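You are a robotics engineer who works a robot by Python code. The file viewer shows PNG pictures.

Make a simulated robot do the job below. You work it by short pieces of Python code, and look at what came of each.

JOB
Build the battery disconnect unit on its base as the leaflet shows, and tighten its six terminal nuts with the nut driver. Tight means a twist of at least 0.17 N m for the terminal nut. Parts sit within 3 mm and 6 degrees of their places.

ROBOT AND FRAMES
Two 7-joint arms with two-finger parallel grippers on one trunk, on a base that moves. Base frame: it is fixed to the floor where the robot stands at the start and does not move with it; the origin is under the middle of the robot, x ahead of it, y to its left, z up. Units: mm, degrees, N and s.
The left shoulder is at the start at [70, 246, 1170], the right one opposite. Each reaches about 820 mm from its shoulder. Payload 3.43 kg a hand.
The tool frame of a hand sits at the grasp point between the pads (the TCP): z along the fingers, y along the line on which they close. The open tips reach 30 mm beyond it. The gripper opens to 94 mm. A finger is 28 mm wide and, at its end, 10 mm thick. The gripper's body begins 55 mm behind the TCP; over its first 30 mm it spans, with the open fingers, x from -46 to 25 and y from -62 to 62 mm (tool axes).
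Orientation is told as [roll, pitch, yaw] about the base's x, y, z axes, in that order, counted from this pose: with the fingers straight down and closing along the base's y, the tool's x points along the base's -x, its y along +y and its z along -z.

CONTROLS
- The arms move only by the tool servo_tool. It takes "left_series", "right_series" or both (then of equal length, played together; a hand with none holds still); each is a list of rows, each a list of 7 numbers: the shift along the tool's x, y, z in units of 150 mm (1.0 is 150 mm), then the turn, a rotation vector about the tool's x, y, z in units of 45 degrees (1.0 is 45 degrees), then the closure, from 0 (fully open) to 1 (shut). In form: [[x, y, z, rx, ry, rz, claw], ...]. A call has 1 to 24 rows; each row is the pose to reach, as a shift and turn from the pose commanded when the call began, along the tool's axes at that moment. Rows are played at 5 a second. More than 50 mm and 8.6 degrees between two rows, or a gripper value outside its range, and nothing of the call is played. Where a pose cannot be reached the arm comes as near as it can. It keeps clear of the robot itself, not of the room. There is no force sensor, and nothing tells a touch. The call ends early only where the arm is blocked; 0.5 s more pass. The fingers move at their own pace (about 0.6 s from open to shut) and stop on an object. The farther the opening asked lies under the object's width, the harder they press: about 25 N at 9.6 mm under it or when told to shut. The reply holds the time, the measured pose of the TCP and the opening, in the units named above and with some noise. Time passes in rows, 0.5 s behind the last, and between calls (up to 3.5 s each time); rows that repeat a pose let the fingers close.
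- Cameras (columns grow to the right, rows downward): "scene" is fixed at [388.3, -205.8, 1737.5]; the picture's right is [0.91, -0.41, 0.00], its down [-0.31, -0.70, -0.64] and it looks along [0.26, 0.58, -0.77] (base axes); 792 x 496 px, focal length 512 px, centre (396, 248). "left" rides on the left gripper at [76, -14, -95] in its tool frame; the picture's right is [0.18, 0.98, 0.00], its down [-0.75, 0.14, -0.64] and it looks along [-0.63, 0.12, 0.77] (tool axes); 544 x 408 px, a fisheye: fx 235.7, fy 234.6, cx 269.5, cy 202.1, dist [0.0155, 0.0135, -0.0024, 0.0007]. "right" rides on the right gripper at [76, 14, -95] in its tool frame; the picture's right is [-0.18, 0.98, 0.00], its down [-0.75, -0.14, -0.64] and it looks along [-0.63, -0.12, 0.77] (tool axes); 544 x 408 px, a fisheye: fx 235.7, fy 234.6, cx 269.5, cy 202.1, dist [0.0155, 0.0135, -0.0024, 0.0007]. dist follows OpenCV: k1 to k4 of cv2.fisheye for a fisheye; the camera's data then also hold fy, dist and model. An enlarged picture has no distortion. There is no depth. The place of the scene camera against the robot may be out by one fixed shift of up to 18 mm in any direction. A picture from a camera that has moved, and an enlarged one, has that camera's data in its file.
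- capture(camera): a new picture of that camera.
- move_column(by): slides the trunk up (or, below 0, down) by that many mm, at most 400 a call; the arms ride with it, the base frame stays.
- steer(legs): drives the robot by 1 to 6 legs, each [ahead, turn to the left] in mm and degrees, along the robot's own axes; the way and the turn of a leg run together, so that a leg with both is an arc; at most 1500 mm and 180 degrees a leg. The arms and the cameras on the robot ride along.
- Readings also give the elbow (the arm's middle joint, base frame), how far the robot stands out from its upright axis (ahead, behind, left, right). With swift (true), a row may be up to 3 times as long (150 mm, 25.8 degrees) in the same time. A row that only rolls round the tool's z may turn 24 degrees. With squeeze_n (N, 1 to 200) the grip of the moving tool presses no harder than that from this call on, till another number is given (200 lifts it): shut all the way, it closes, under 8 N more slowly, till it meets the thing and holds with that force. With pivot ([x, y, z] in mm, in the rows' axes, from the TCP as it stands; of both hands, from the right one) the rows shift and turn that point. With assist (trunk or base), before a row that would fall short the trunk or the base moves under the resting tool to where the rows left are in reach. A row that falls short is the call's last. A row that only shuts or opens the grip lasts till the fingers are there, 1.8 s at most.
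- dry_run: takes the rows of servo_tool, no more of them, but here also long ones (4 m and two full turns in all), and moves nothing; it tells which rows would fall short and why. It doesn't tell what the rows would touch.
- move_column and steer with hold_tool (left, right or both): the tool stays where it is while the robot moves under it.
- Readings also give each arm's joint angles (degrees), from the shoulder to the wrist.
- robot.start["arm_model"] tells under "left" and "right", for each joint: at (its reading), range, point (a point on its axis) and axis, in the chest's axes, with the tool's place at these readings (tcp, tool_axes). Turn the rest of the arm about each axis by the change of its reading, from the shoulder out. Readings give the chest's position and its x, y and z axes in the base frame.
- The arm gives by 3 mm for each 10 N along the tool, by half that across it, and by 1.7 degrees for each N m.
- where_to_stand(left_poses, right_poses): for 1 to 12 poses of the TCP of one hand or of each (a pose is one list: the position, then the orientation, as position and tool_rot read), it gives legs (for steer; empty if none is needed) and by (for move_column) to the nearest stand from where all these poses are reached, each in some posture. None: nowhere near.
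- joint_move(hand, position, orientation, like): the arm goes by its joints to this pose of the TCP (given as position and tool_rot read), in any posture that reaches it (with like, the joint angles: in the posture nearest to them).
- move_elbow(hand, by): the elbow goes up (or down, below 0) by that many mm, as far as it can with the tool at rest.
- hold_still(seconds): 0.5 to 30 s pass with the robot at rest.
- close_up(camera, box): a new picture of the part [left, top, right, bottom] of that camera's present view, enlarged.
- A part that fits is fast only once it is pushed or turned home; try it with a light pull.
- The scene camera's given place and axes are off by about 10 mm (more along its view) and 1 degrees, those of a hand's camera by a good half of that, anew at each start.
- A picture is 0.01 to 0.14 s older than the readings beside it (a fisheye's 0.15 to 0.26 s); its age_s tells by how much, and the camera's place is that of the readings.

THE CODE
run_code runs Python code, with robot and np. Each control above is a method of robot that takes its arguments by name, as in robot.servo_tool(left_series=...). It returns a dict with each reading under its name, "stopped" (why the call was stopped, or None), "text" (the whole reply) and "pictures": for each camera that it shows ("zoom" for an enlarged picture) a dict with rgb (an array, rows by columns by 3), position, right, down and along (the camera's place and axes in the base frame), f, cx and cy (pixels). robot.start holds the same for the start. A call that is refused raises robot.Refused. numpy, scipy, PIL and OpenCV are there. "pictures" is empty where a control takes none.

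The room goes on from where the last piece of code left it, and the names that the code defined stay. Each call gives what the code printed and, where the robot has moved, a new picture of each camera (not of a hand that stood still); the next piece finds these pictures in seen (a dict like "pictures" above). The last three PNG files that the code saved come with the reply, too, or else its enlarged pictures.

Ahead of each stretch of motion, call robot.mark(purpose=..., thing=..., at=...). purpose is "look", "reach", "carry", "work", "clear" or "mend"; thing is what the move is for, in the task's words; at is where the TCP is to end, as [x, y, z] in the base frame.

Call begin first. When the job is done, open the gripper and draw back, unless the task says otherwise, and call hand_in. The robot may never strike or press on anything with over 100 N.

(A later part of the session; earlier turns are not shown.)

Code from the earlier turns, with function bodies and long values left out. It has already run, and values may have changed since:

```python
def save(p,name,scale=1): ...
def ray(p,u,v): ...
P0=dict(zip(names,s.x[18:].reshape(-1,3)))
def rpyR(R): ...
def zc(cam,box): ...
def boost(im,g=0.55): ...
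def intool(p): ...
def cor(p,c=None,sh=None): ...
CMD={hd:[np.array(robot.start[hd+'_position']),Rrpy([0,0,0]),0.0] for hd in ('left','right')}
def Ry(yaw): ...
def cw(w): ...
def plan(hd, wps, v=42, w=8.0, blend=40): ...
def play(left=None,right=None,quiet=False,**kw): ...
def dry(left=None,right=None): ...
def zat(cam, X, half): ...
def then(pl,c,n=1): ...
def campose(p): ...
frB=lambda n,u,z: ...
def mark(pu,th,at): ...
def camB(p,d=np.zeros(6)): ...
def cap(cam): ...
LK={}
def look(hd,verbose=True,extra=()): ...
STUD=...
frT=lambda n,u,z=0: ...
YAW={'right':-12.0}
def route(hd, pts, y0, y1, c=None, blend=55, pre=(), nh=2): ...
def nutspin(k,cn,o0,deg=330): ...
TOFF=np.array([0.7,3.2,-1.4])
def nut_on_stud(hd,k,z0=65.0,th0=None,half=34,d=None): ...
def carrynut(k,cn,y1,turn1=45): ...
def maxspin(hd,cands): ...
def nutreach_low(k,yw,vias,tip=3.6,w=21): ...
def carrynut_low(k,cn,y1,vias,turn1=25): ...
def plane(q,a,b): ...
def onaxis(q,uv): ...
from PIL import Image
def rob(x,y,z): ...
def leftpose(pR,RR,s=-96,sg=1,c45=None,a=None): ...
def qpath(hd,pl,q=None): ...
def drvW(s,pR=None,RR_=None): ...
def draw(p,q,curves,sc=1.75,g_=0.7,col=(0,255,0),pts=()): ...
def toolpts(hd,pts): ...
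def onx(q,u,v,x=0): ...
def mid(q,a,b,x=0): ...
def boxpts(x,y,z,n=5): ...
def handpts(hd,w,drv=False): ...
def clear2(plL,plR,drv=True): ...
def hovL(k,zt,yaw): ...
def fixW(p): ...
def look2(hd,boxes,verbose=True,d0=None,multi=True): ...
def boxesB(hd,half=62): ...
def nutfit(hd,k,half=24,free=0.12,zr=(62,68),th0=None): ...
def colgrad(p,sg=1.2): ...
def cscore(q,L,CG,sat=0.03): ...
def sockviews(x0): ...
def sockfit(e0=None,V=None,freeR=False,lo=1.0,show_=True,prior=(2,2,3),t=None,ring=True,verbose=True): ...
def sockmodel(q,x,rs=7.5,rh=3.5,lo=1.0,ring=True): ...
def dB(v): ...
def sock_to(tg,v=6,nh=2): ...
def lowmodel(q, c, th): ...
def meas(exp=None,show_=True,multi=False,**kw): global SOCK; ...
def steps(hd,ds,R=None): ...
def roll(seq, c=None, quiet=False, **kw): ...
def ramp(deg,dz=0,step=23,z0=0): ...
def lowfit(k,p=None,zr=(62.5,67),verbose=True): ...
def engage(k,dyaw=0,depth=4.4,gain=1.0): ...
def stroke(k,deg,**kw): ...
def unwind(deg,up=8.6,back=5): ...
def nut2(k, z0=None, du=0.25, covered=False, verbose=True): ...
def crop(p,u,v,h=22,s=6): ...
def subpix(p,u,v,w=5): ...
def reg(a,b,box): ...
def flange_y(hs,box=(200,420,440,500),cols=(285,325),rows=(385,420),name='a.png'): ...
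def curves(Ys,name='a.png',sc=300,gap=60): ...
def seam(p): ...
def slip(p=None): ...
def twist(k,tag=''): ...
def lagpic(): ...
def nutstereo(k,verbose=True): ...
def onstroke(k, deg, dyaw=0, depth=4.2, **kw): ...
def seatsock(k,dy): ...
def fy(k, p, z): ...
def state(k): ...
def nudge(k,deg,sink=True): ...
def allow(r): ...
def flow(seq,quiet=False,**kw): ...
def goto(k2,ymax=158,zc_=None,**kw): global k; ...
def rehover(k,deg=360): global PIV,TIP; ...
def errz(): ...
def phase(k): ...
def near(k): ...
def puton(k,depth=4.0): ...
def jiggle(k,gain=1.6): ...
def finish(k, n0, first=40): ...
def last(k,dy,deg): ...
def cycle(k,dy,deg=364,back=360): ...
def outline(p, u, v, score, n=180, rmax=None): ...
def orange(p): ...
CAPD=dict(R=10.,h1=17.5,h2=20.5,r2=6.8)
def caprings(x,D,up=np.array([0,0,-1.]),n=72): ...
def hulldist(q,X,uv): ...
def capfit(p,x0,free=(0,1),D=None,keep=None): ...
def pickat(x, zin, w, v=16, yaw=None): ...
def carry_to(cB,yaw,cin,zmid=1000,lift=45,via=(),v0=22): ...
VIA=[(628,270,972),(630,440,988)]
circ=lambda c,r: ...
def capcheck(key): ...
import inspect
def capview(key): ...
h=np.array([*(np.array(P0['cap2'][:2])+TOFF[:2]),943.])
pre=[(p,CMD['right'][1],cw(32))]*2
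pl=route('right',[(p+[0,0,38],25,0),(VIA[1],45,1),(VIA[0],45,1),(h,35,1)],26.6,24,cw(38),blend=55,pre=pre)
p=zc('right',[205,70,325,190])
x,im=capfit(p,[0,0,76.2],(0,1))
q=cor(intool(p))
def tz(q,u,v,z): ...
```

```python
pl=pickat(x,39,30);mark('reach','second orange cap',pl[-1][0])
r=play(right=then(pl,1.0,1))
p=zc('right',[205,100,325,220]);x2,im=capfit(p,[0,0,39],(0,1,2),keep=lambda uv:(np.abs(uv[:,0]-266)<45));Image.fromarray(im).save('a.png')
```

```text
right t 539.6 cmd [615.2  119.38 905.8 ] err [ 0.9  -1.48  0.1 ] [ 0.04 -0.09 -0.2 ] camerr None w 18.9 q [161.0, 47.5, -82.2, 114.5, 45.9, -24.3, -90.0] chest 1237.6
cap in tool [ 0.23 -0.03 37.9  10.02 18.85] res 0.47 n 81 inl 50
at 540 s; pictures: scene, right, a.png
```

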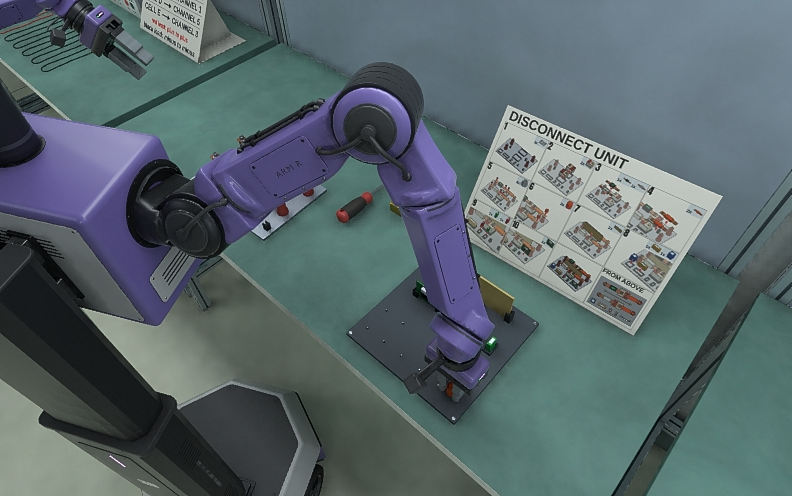

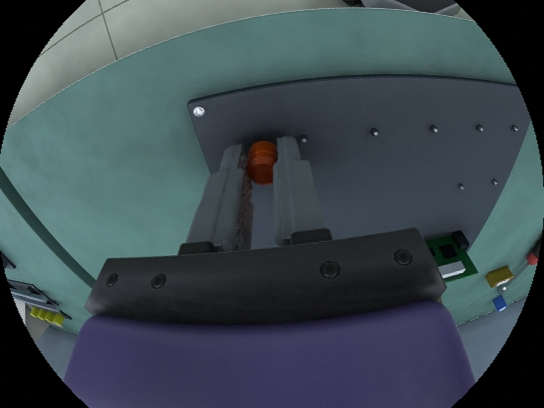

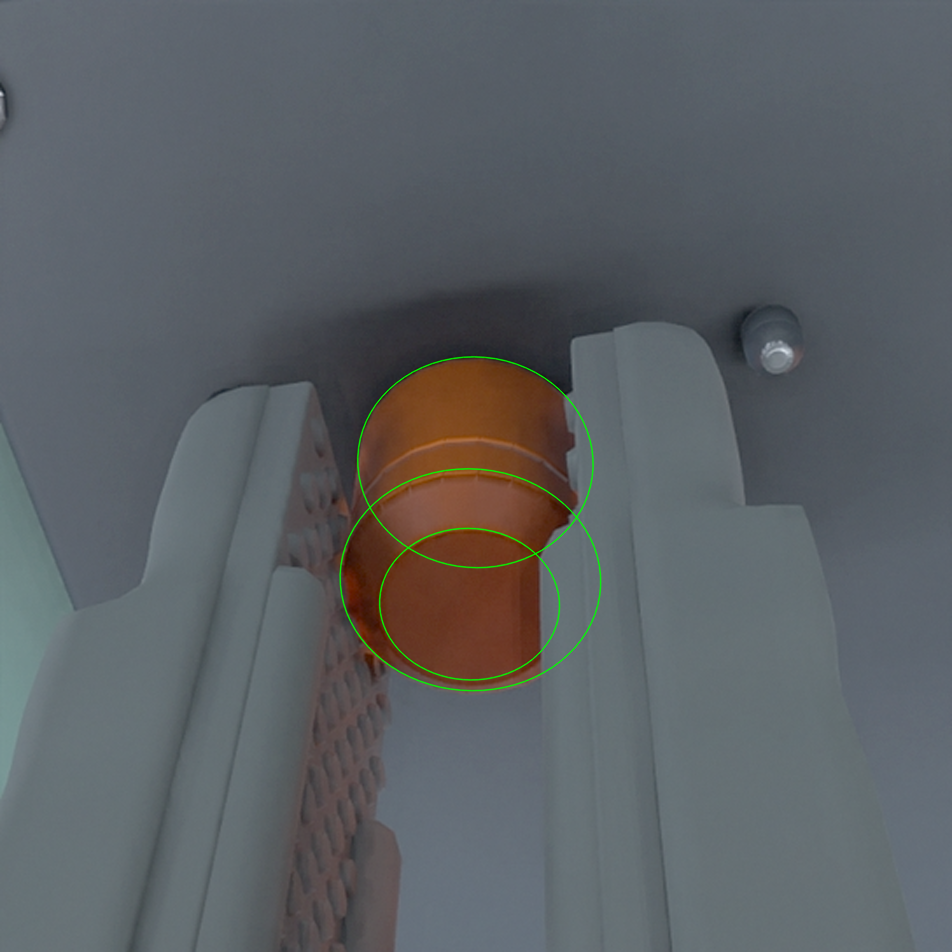

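```python
cin=np.array([-0.1,-0.1,38.4]);off=np.array([-2.3,-1.5,-0.5])
pl=carry_to([*STUD['QF'],73.5],26.6,cin,zmid=992,lift=36,via=VIA)
dry(right=pl);mark('carry','second orange cap to front right post',pl[-1][0])
r=play(right=pl)
t,Rt=look('right')
p=zc('right',[205,100,325,220]);q=camB(p,LK['right']['d'])
im=draw(p,q,[circ([*STUD['QF'],z],3) for z in (52.7,65)])
im2=draw(p,cor(intool(p)),caprings(np.array([*cin,CAPD['R'],CAPD['h1']]),CAPD),g_=0.6)
Image.fromarray(np.hstack([im,im2])).save('a.png');print('foot',t+Rt@cin,STUD['QF'])
```

```text
dry 20 right hand would fall short: row 15 (row 15: the arm would meet the robot's body; short by 32.0 mm and 0.0 degrees; another posture of the arm reaches the last pose; with assist the robot looks for a place from which the rows are in reach)
right t 543.3 cmd [465.97 683.64 979.02] err [ 43.63 -73.64  11.28] [-0.27  0.09 -0.6 ] camerr None w 18.8 q [153.6, -17.3, 1.4, 130.4, 42.9, -30.4, 8.5] chest 1237.9
locate n 155 inl 155 med 0.22 d [-1.22 -1.81 -0.67 -0.34 -0.03  0.22] sd [0.33 0.16 0.25 0.05 0.07 0.03]
right toolB [ -10.71 -208.3   124.57] rpy [-0.41  0.19 -0.53] off [  5.19 -86.7   12.17] rot off [-0.41  0.19 -0.52]
foot [ -10.74 -208.68   86.18] (-18.1, -123.2)
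at 543 s; pictures: scene, right, a.png
```

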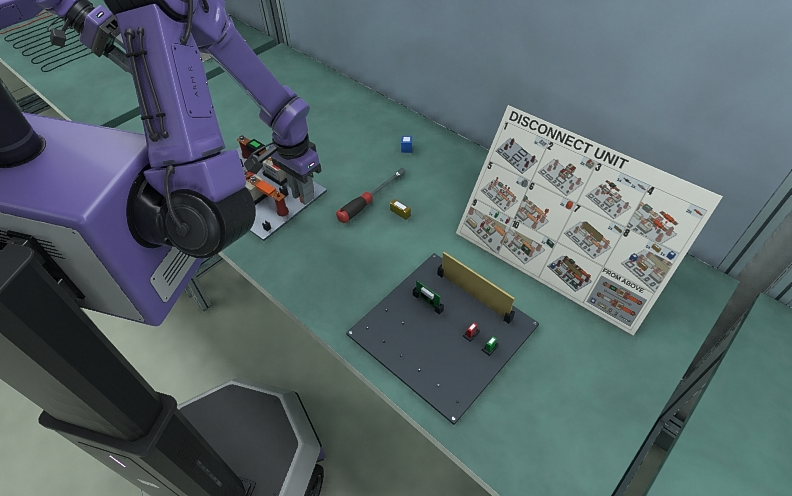

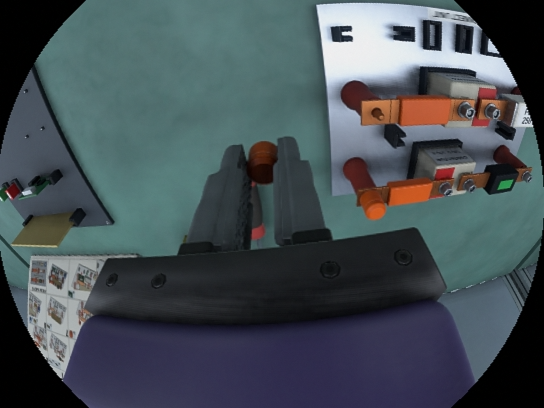

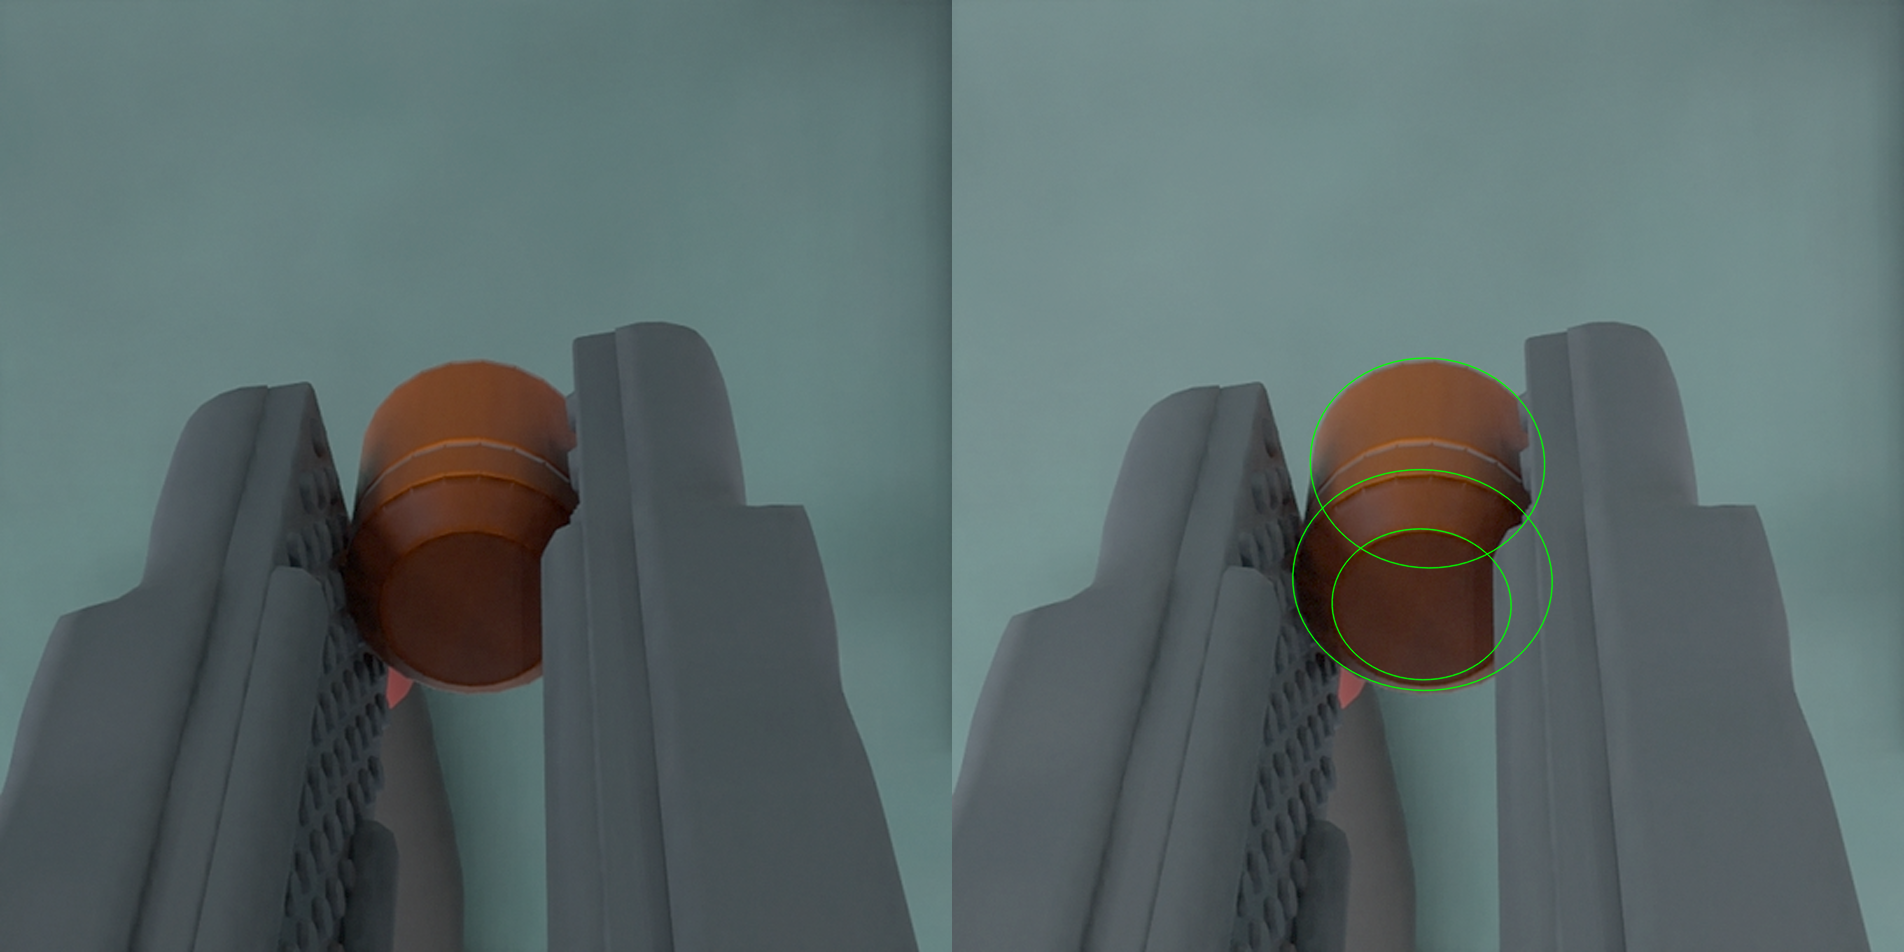

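```python
print(r['text'])
print([np.round(a[0],1) for a in pl[12:]])
print(campose(cap('right')))
```

```text
time_s: 543.3
left_position: [273.2, 974.5, 1159.3]
left_tool_rot: [-45.5, -4.6, 45.8]
left_gripper_width: 51.7
left_joint angles: [109.8, 65.1, 74.7, 99.1, -18.3, -80.5, 42.2]
left_elbow: [-141.0, 934.4, 1280.9]
right_position: [509.6, 610.0, 990.3]
right_tool_rot: [-0.2, 0.2, 26.0]
right_gripper_width: 18.8
right_joint angles: [153.6, -17.3, 1.4, 130.4, 42.9, -30.4, 8.5]
right_elbow: [365.8, 517.6, 1474.2]
right hand out of reach, approached as far as the arm can: row 15 (row 15: the arm would meet the robot's body; short by 30.0 mm and 0.0 degrees)
right joints allow a turn about the tool's z of: [0.0, -280.0]
trunk travel left (down, up): [-817.0, 23.0]
robot x, y, heading: [101.4, 450.0, 49.9]
stands out: [568.0, 272.0, 567.0, 315.0]
chest position: [103.2, 454.3, 1237.9]
chest axes: [[0.6432, 0.7657, -0.0001], [-0.7657, 0.6432, 0.0004], [0.0004, -0.0002, 1.0]]
[array([543.4, 564.8, 990.7]), array([518.2, 601.1, 991.5]), array([493. , 637.4, 992.3]), array([469.5, 672.3, 991. ]), array([466.7, 680.8, 982.4]), array([466.1, 683.3, 979.4]), array([466. , 683.6, 979.1]), array([466. , 683.6, 979. ])]
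(array([509.5 , 610.82, 991.73]), array([[-0.9 , -0.44, -0.  ],
       [-0.44,  0.9 , -0.  ],
       [ 0.  , -0.  , -1.  ]]))
at 543 s; pictures: none, as the robot has not moved
```

```python
print(robot.dry_run(right_series=[[0,0,0,0,0,0,1.0]])['text'])
goal=pl[-1][0].copy();Rg=pl[-1][1].copy()
CMD['right'][0]=np.array([510.6,612.0,991.3]);CMD['right'][1]=Ry(26.4)
print(rpyR(pl[13][1]),rpyR(pl[14][1]))
for via in ([],[(505,660,992)],[(520,680,992)]):
    for yw in (26.6,0,-20,50,70,90):
        wps=[(np.array(a,float),None,None,45) for a in via]+[(goal+[0,0,12],Ry(yw),None,40),(goal,None,None,14)]
        print(via,yw,end=' ');dry(right=plan('right',wps,blend=30,w=8.4))
print(robot.start['arm_model']['right'])
```

```text
every row is in reach
[ 0.    0.   26.21] [ 0.   0.  26.4]
[] 26.6 dry 5 every row is in reach
[] 0 dry 6 every row is in reach
[] -20 dry 8 every row is in reach
[] 50 dry 6 every row is in reach
[] 70 dry 8 every row is in reach
[] 90 dry 10 every row is in reach
[(505, 660, 992)] 26.6 dry 5 every row is in reach
[(505, 660, 992)] 0 dry 7 every row is in reach
[(505, 660, 992)] -20 dry 9 every row is in reach
[(505, 660, 992)] 50 dry 7 every row is in reach
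[(505, 660, 992)] 70 dry 9 every row is in reach
[(505, 660, 992)] 90 dry 11 every row is in reach
[(520, 680, 992)] 26.6 dry 5 every row is in reach
[(520, 680, 992)] 0 dry 7 every row is in reach
[(520, 680, 992)] -20 dry 10 every row is in reach
[(520, 680, 992)] 50 dry 7 every row is in reach
[(520, 680, 992)] 70 dry 9 every row is in reach
[(520, 680, 992)] 90 dry 12 every row is in reach
{'at': [146.29, 13.37, 71.76, 97.75, 112.37, 101.4, -139.31], 'range': [[-66.0, 170.0], [-23.0, 147.0], [-147.0, 147.0], [2.0, 144.0], [-164.0, 164.0], [-164.0, 164.0], [-172.0, 172.0]], 'point': [[69.9, -177.2, 0.1], [69.9, -246.4, 0.0], [116.8, -266.5, 70.3], [237.5, -286.0, 234.6], [287.7, -187.7, 247.7], [357.3, 27.6, 225.0], [357.3, 27.7, 170.0]], 'axis': [[0.0, -1.0, -0.0001], [0.8319, 0.0001, -0.5549], [0.5399, -0.2313, 0.8093], [-0.7499, 0.3045, 0.5873], [0.306, 0.9468, -0.1002], [-0.5638, 0.6576, -0.4997], [0.001, 0.0015, -1.0]], 'slides': [False, False, False, False, False, False, False], 'tcp': [357.5, 27.9, 35.0], 'tool_axes': [[-1.0, 0.0005, -0.001], [0.0005, 1.0, 0.0015], [0.001, 0.0015, -1.0]]}
at 543 s; pictures: scene
```

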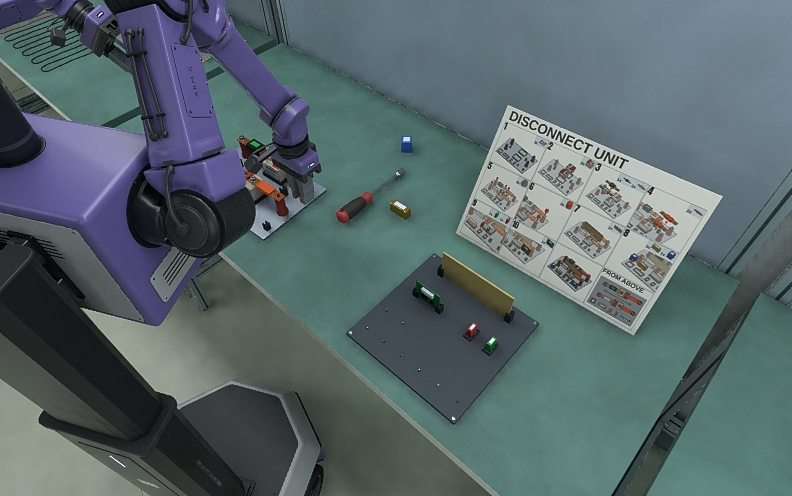

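```python
def go(left=None,right=None,**kw):
    d=dry(left=left,right=right)
    if 'every row is in reach' not in d['text'] or 'short' in d['text']: raise RuntimeError('dry run failed')
    r=play(left=left,right=right,**kw)
    if 'out of reach' in r['text']: print(r['text']);raise RuntimeError('fell short')
    return r
CMD['right'][0]=frB(*(LK['right']['t']-off));CMD['right'][1]=Ry(26.2);YAW['right']=26.2;print(CMD['right'][0])
pl=route('right',[(goal+dB([0,-8,12]),35,1),(goal,14,0.1)],26.2,26.6,None,blend=30)
mark('carry','second orange cap to front right post',pl[-1][0])
r=go(right=pl)
t,Rt=look('right')
p=zc('right',[205,100,325,220]);q=camB(p,LK['right']['d'])
im=draw(p,q,[circ([*STUD['QF'],z],3) for z in (52.7,65)])
im2=draw(p,cor(intool(p)),caprings(np.array([*cin,CAPD['R'],CAPD['h1']]),CAPD),g_=0.6)
Image.fromarray(np.hstack([im,im2])).save('a.png');print('foot',t+Rt@cin,STUD['QF'])
```

```text
[510.83 610.82 991.7 ]
dry 7 every row is in reach
right t 545.8 cmd [465.97 683.64 979.02] err [-1.77  0.06 -0.42] [-0.04 -0.13 -0.2 ] camerr None w 18.8 q [145.6, -6.4, 17.8, 120.1, -3.9, -29.8, 59.8] chest 1238.0
locate n 405 inl 403 med 0.2 d [-0.47  0.27 -1.48 -0.02 -0.14 -0.07] sd [0.19 0.1  0.1  0.03 0.05 0.01]
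right toolB [ -17.76 -121.11  112.59] rpy [-0.11 -0.05 -0.18] off [-1.86  0.49  0.19] rot off [-0.11 -0.05 -0.16]
foot [ -17.63 -121.29   74.19] (-18.1, -123.2)
at 546 s; pictures: scene, right, a.png
```

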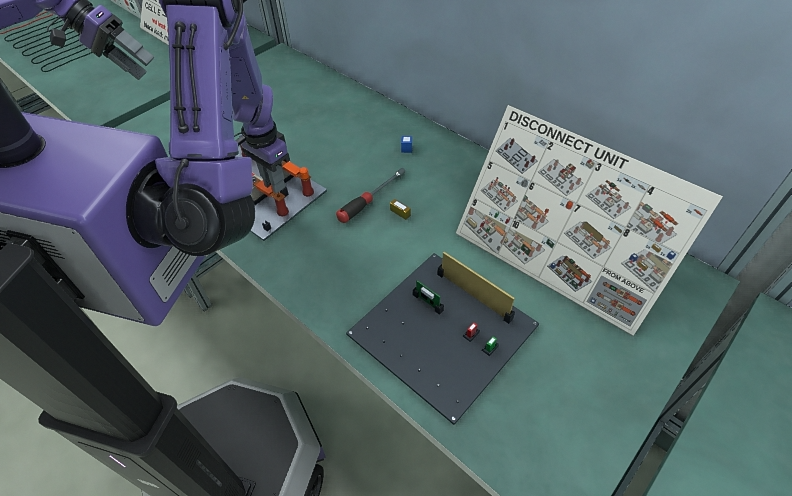

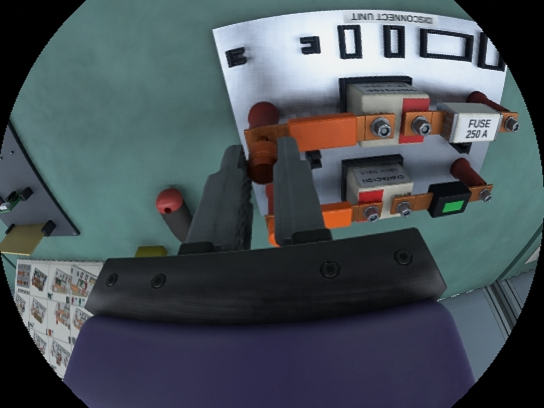

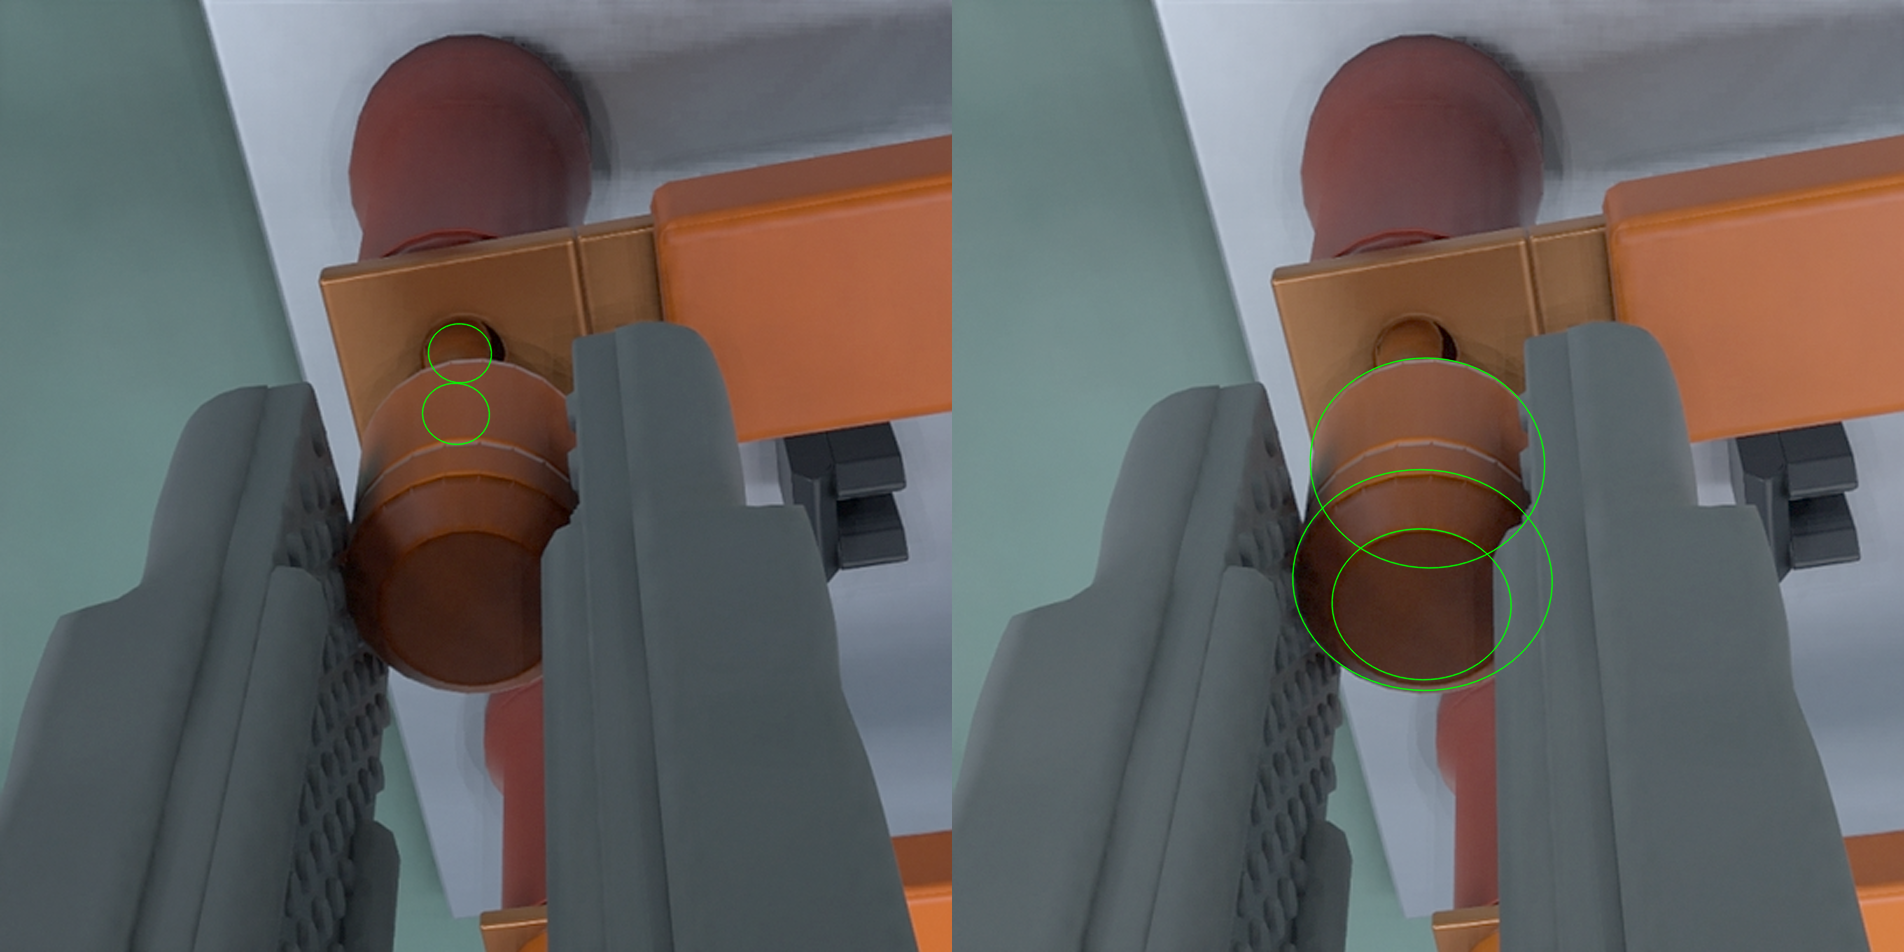

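```python
p0=CMD['right'][0].copy();d=(-0.5,-2.1)
mark('carry','second orange cap onto front right post',p0+dB([*d,-21.2]))
r=go(right=steps('right',[(*d,-2.5),(*d,-6),(*d,-10),(*d,-14),(*d,-17.5)]))
capview('QF')
```

```text
dry 5 every row is in reach
right t 547.3 cmd [466.46 681.54 961.52] err [-1.16 -0.14 -0.52] [-0.04 -0.13 -0.2 ] camerr None w 18.8 q [142.8, -7.4, 16.8, 119.8, -4.9, -26.7, 58.9] chest 1238.0
locate n 371 inl 370 med 0.22 d [-1.43 -1.09  1.47  0.02  0.01  0.13] sd [0.16 0.09 0.1  0.03 0.04 0.02]
right toolB [ -18.7  -123.34   95.64] rpy [-0.11 -0.05 -0.14] off [-2.3   0.36  0.74] rot off [-0.11 -0.05 -0.12]
foot [ -18.56 -123.51   57.24]
at 547 s; pictures: scene, right, a.png
```

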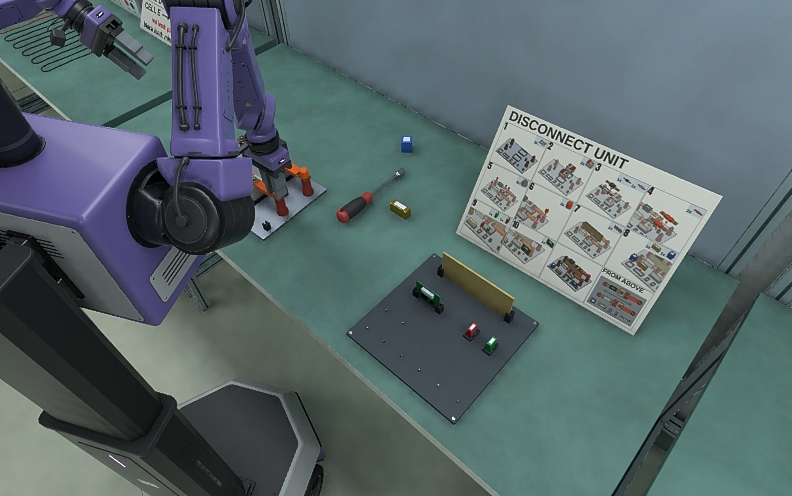

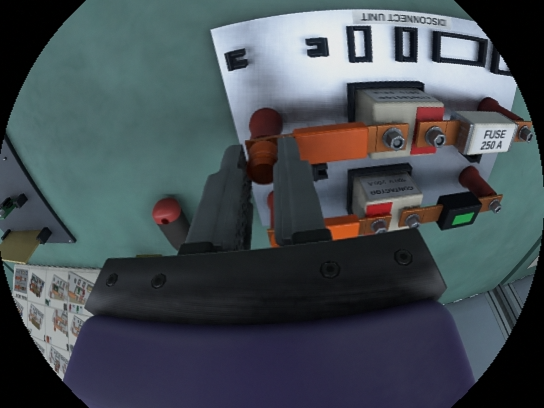

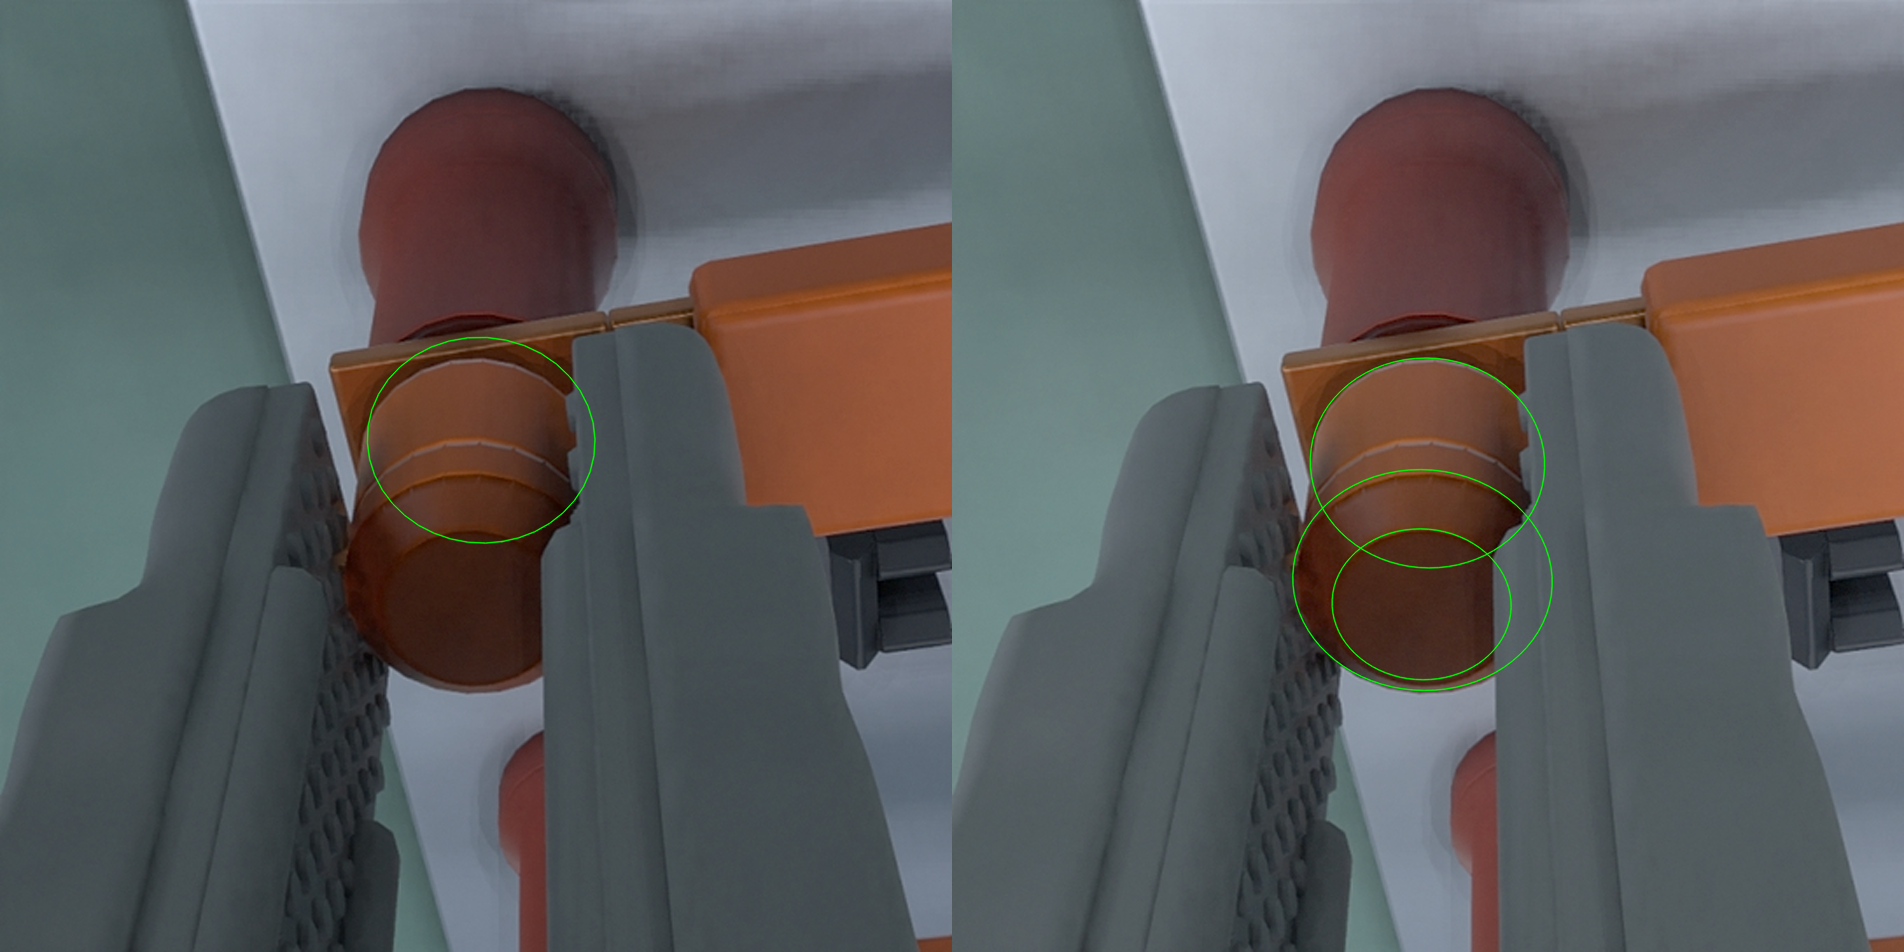

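```python
mark('work','press second orange cap home',CMD['right'][0]+[0,0,-4])
r=go(right=steps('right',[(0.2,0.2,-3),(0.2,0.2,-6),(0.2,0.2,-8.5),(0.2,0.2,-10.5)]))
capview('QF');zp=LK['right']['off'][2]
mark('work','light pull on second orange cap',CMD['right'][0]+[0,0,zp+2])
r=go(right=steps('right',[(0,0,4),(0,0,zp),(0,0,zp+2)]))
capview('QF')
```

```text
dry 4 every row is in reach
right t 548.5 cmd [466.55 681.8  951.02] err [-1.15 -0.5   6.08] [-0.04 -0.36 -0.1 ] camerr None w 18.9 q [141.9, -7.9, 16.5, 119.3, -5.0, -25.9, 58.7] chest 1236.9
locate n 359 inl 359 med 0.23 d [-1.64 -0.89 -0.18  0.14 -0.16  0.11] sd [0.16 0.09 0.1  0.03 0.04 0.02]
right toolB [ -18.57 -123.28   91.  ] rpy [-0.05 -0.39 -0.21] off [-2.37  0.22  6.6 ] rot off [-0.05 -0.39 -0.19]
foot [ -18.21 -123.41   52.61]
dry 3 every row is in reach
right t 549.3 cmd [466.55 681.8  959.63] err [-1.05 -0.5  -2.53] [ 0.09 -0.18 -0.2 ] camerr None w 18.7 q [142.2, -7.7, 16.6, 119.7, -4.9, -26.0, 58.6] chest 1236.9
locate n 368 inl 368 med 0.24 d [-1.14  1.11 -1.84 -0.05 -0.08  0.01] sd [0.15 0.08 0.09 0.02 0.04 0.01]
right toolB [ -18.46 -123.32   89.48] rpy [-0.07 -0.17 -0.15] off [-2.26  0.18 -3.53] rot off [-0.07 -0.17 -0.14]
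foot [ -18.24 -123.46   51.08]
at 549 s; pictures: scene, right, a.png
```

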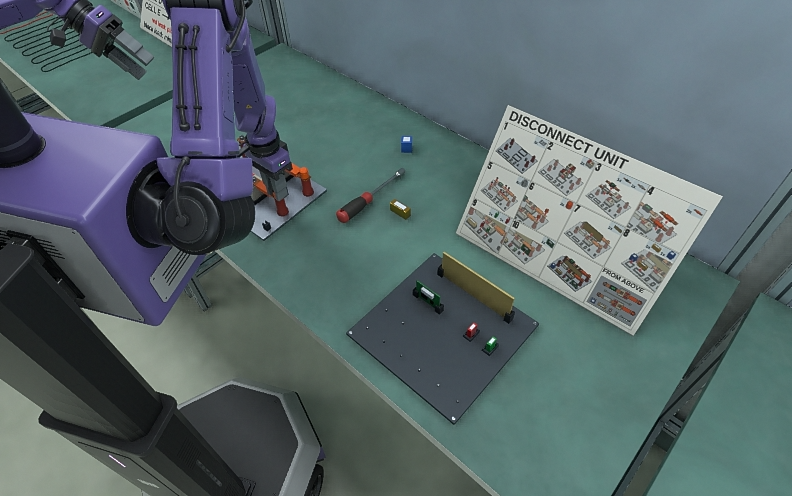

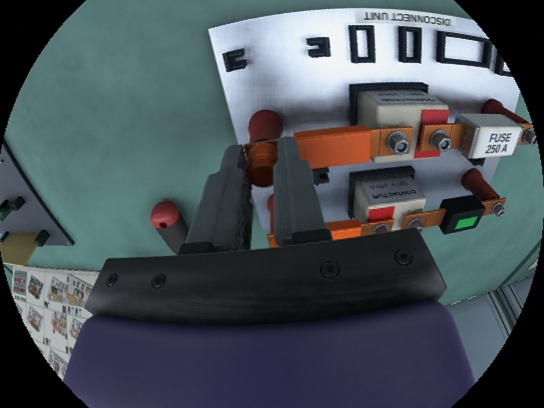

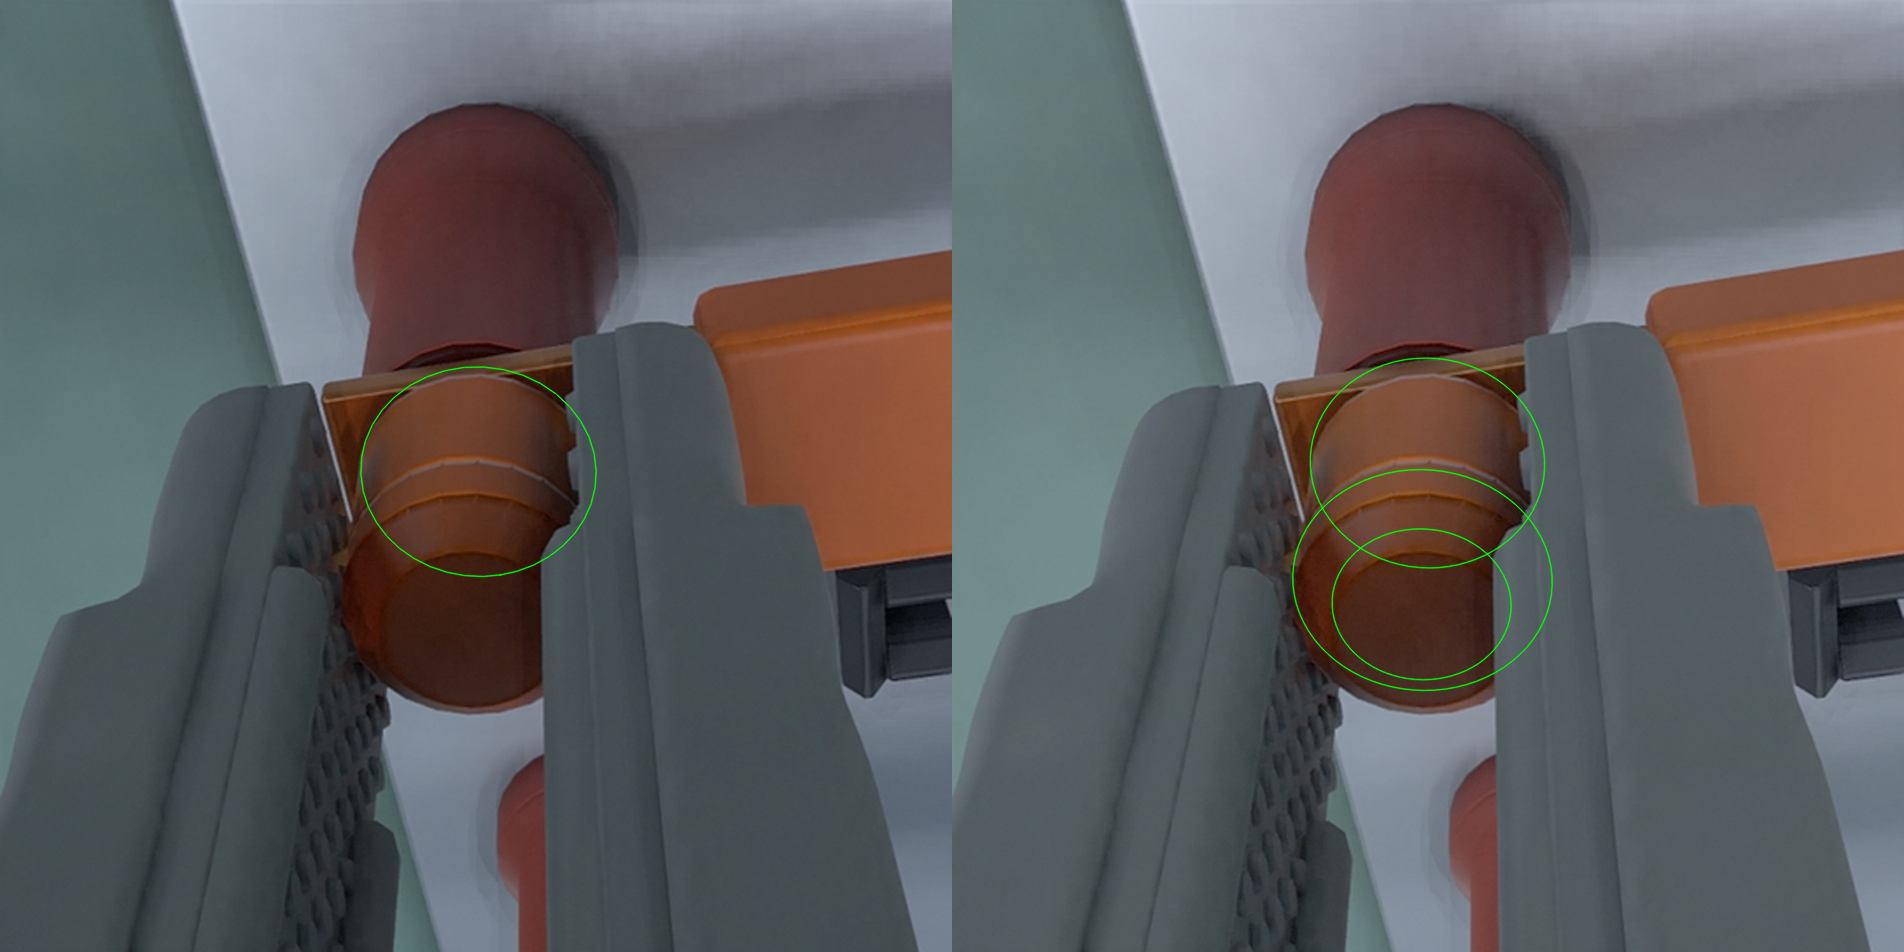

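```python
im=Image.open('/workdir/runs/start0/leaf_rect.png');print(im.size)
p=zat('scene',frT(60,0,20) if True else None,60);save(boost(p['rgb'],0.8),'b.png',1.75);PB=p
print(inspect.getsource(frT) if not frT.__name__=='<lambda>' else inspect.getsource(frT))
print({k:np.round(v,1) for k,v in P0.items()})
im.save('a.png')
```

```text
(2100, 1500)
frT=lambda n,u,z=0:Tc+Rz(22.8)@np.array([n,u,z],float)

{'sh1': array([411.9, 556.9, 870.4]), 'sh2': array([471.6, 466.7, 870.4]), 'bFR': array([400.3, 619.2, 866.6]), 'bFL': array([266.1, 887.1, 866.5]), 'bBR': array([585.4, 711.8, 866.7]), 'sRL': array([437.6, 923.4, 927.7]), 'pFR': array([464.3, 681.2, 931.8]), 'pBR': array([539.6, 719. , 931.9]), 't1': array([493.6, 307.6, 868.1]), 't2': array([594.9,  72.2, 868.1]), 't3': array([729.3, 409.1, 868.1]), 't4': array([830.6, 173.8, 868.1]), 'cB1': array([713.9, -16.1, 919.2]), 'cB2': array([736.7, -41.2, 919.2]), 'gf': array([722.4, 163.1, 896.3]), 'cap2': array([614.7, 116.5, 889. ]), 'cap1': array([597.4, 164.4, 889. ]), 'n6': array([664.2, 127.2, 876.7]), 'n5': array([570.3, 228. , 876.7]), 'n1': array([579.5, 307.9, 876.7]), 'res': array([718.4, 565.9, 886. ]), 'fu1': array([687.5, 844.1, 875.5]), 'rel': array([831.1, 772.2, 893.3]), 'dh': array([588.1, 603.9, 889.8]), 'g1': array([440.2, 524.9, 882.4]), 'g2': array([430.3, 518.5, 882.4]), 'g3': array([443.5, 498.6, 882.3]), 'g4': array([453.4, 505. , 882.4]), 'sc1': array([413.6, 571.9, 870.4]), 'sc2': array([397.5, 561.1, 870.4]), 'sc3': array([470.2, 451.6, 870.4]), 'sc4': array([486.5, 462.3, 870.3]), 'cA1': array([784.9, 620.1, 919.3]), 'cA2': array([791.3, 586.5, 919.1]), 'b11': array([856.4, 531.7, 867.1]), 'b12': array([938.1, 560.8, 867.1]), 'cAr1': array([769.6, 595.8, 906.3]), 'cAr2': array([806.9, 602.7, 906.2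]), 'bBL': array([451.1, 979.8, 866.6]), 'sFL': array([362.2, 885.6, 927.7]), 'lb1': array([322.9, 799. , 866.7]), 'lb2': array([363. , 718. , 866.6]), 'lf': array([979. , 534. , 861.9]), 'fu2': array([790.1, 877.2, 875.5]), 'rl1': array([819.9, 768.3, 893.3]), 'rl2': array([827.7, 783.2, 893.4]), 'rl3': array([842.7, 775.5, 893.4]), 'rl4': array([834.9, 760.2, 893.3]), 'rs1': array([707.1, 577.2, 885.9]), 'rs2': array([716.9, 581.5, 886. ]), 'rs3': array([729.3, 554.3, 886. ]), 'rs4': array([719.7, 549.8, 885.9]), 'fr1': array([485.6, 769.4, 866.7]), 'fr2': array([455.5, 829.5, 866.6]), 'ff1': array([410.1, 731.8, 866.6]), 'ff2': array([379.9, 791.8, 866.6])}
at 549 s; pictures: b.png
```

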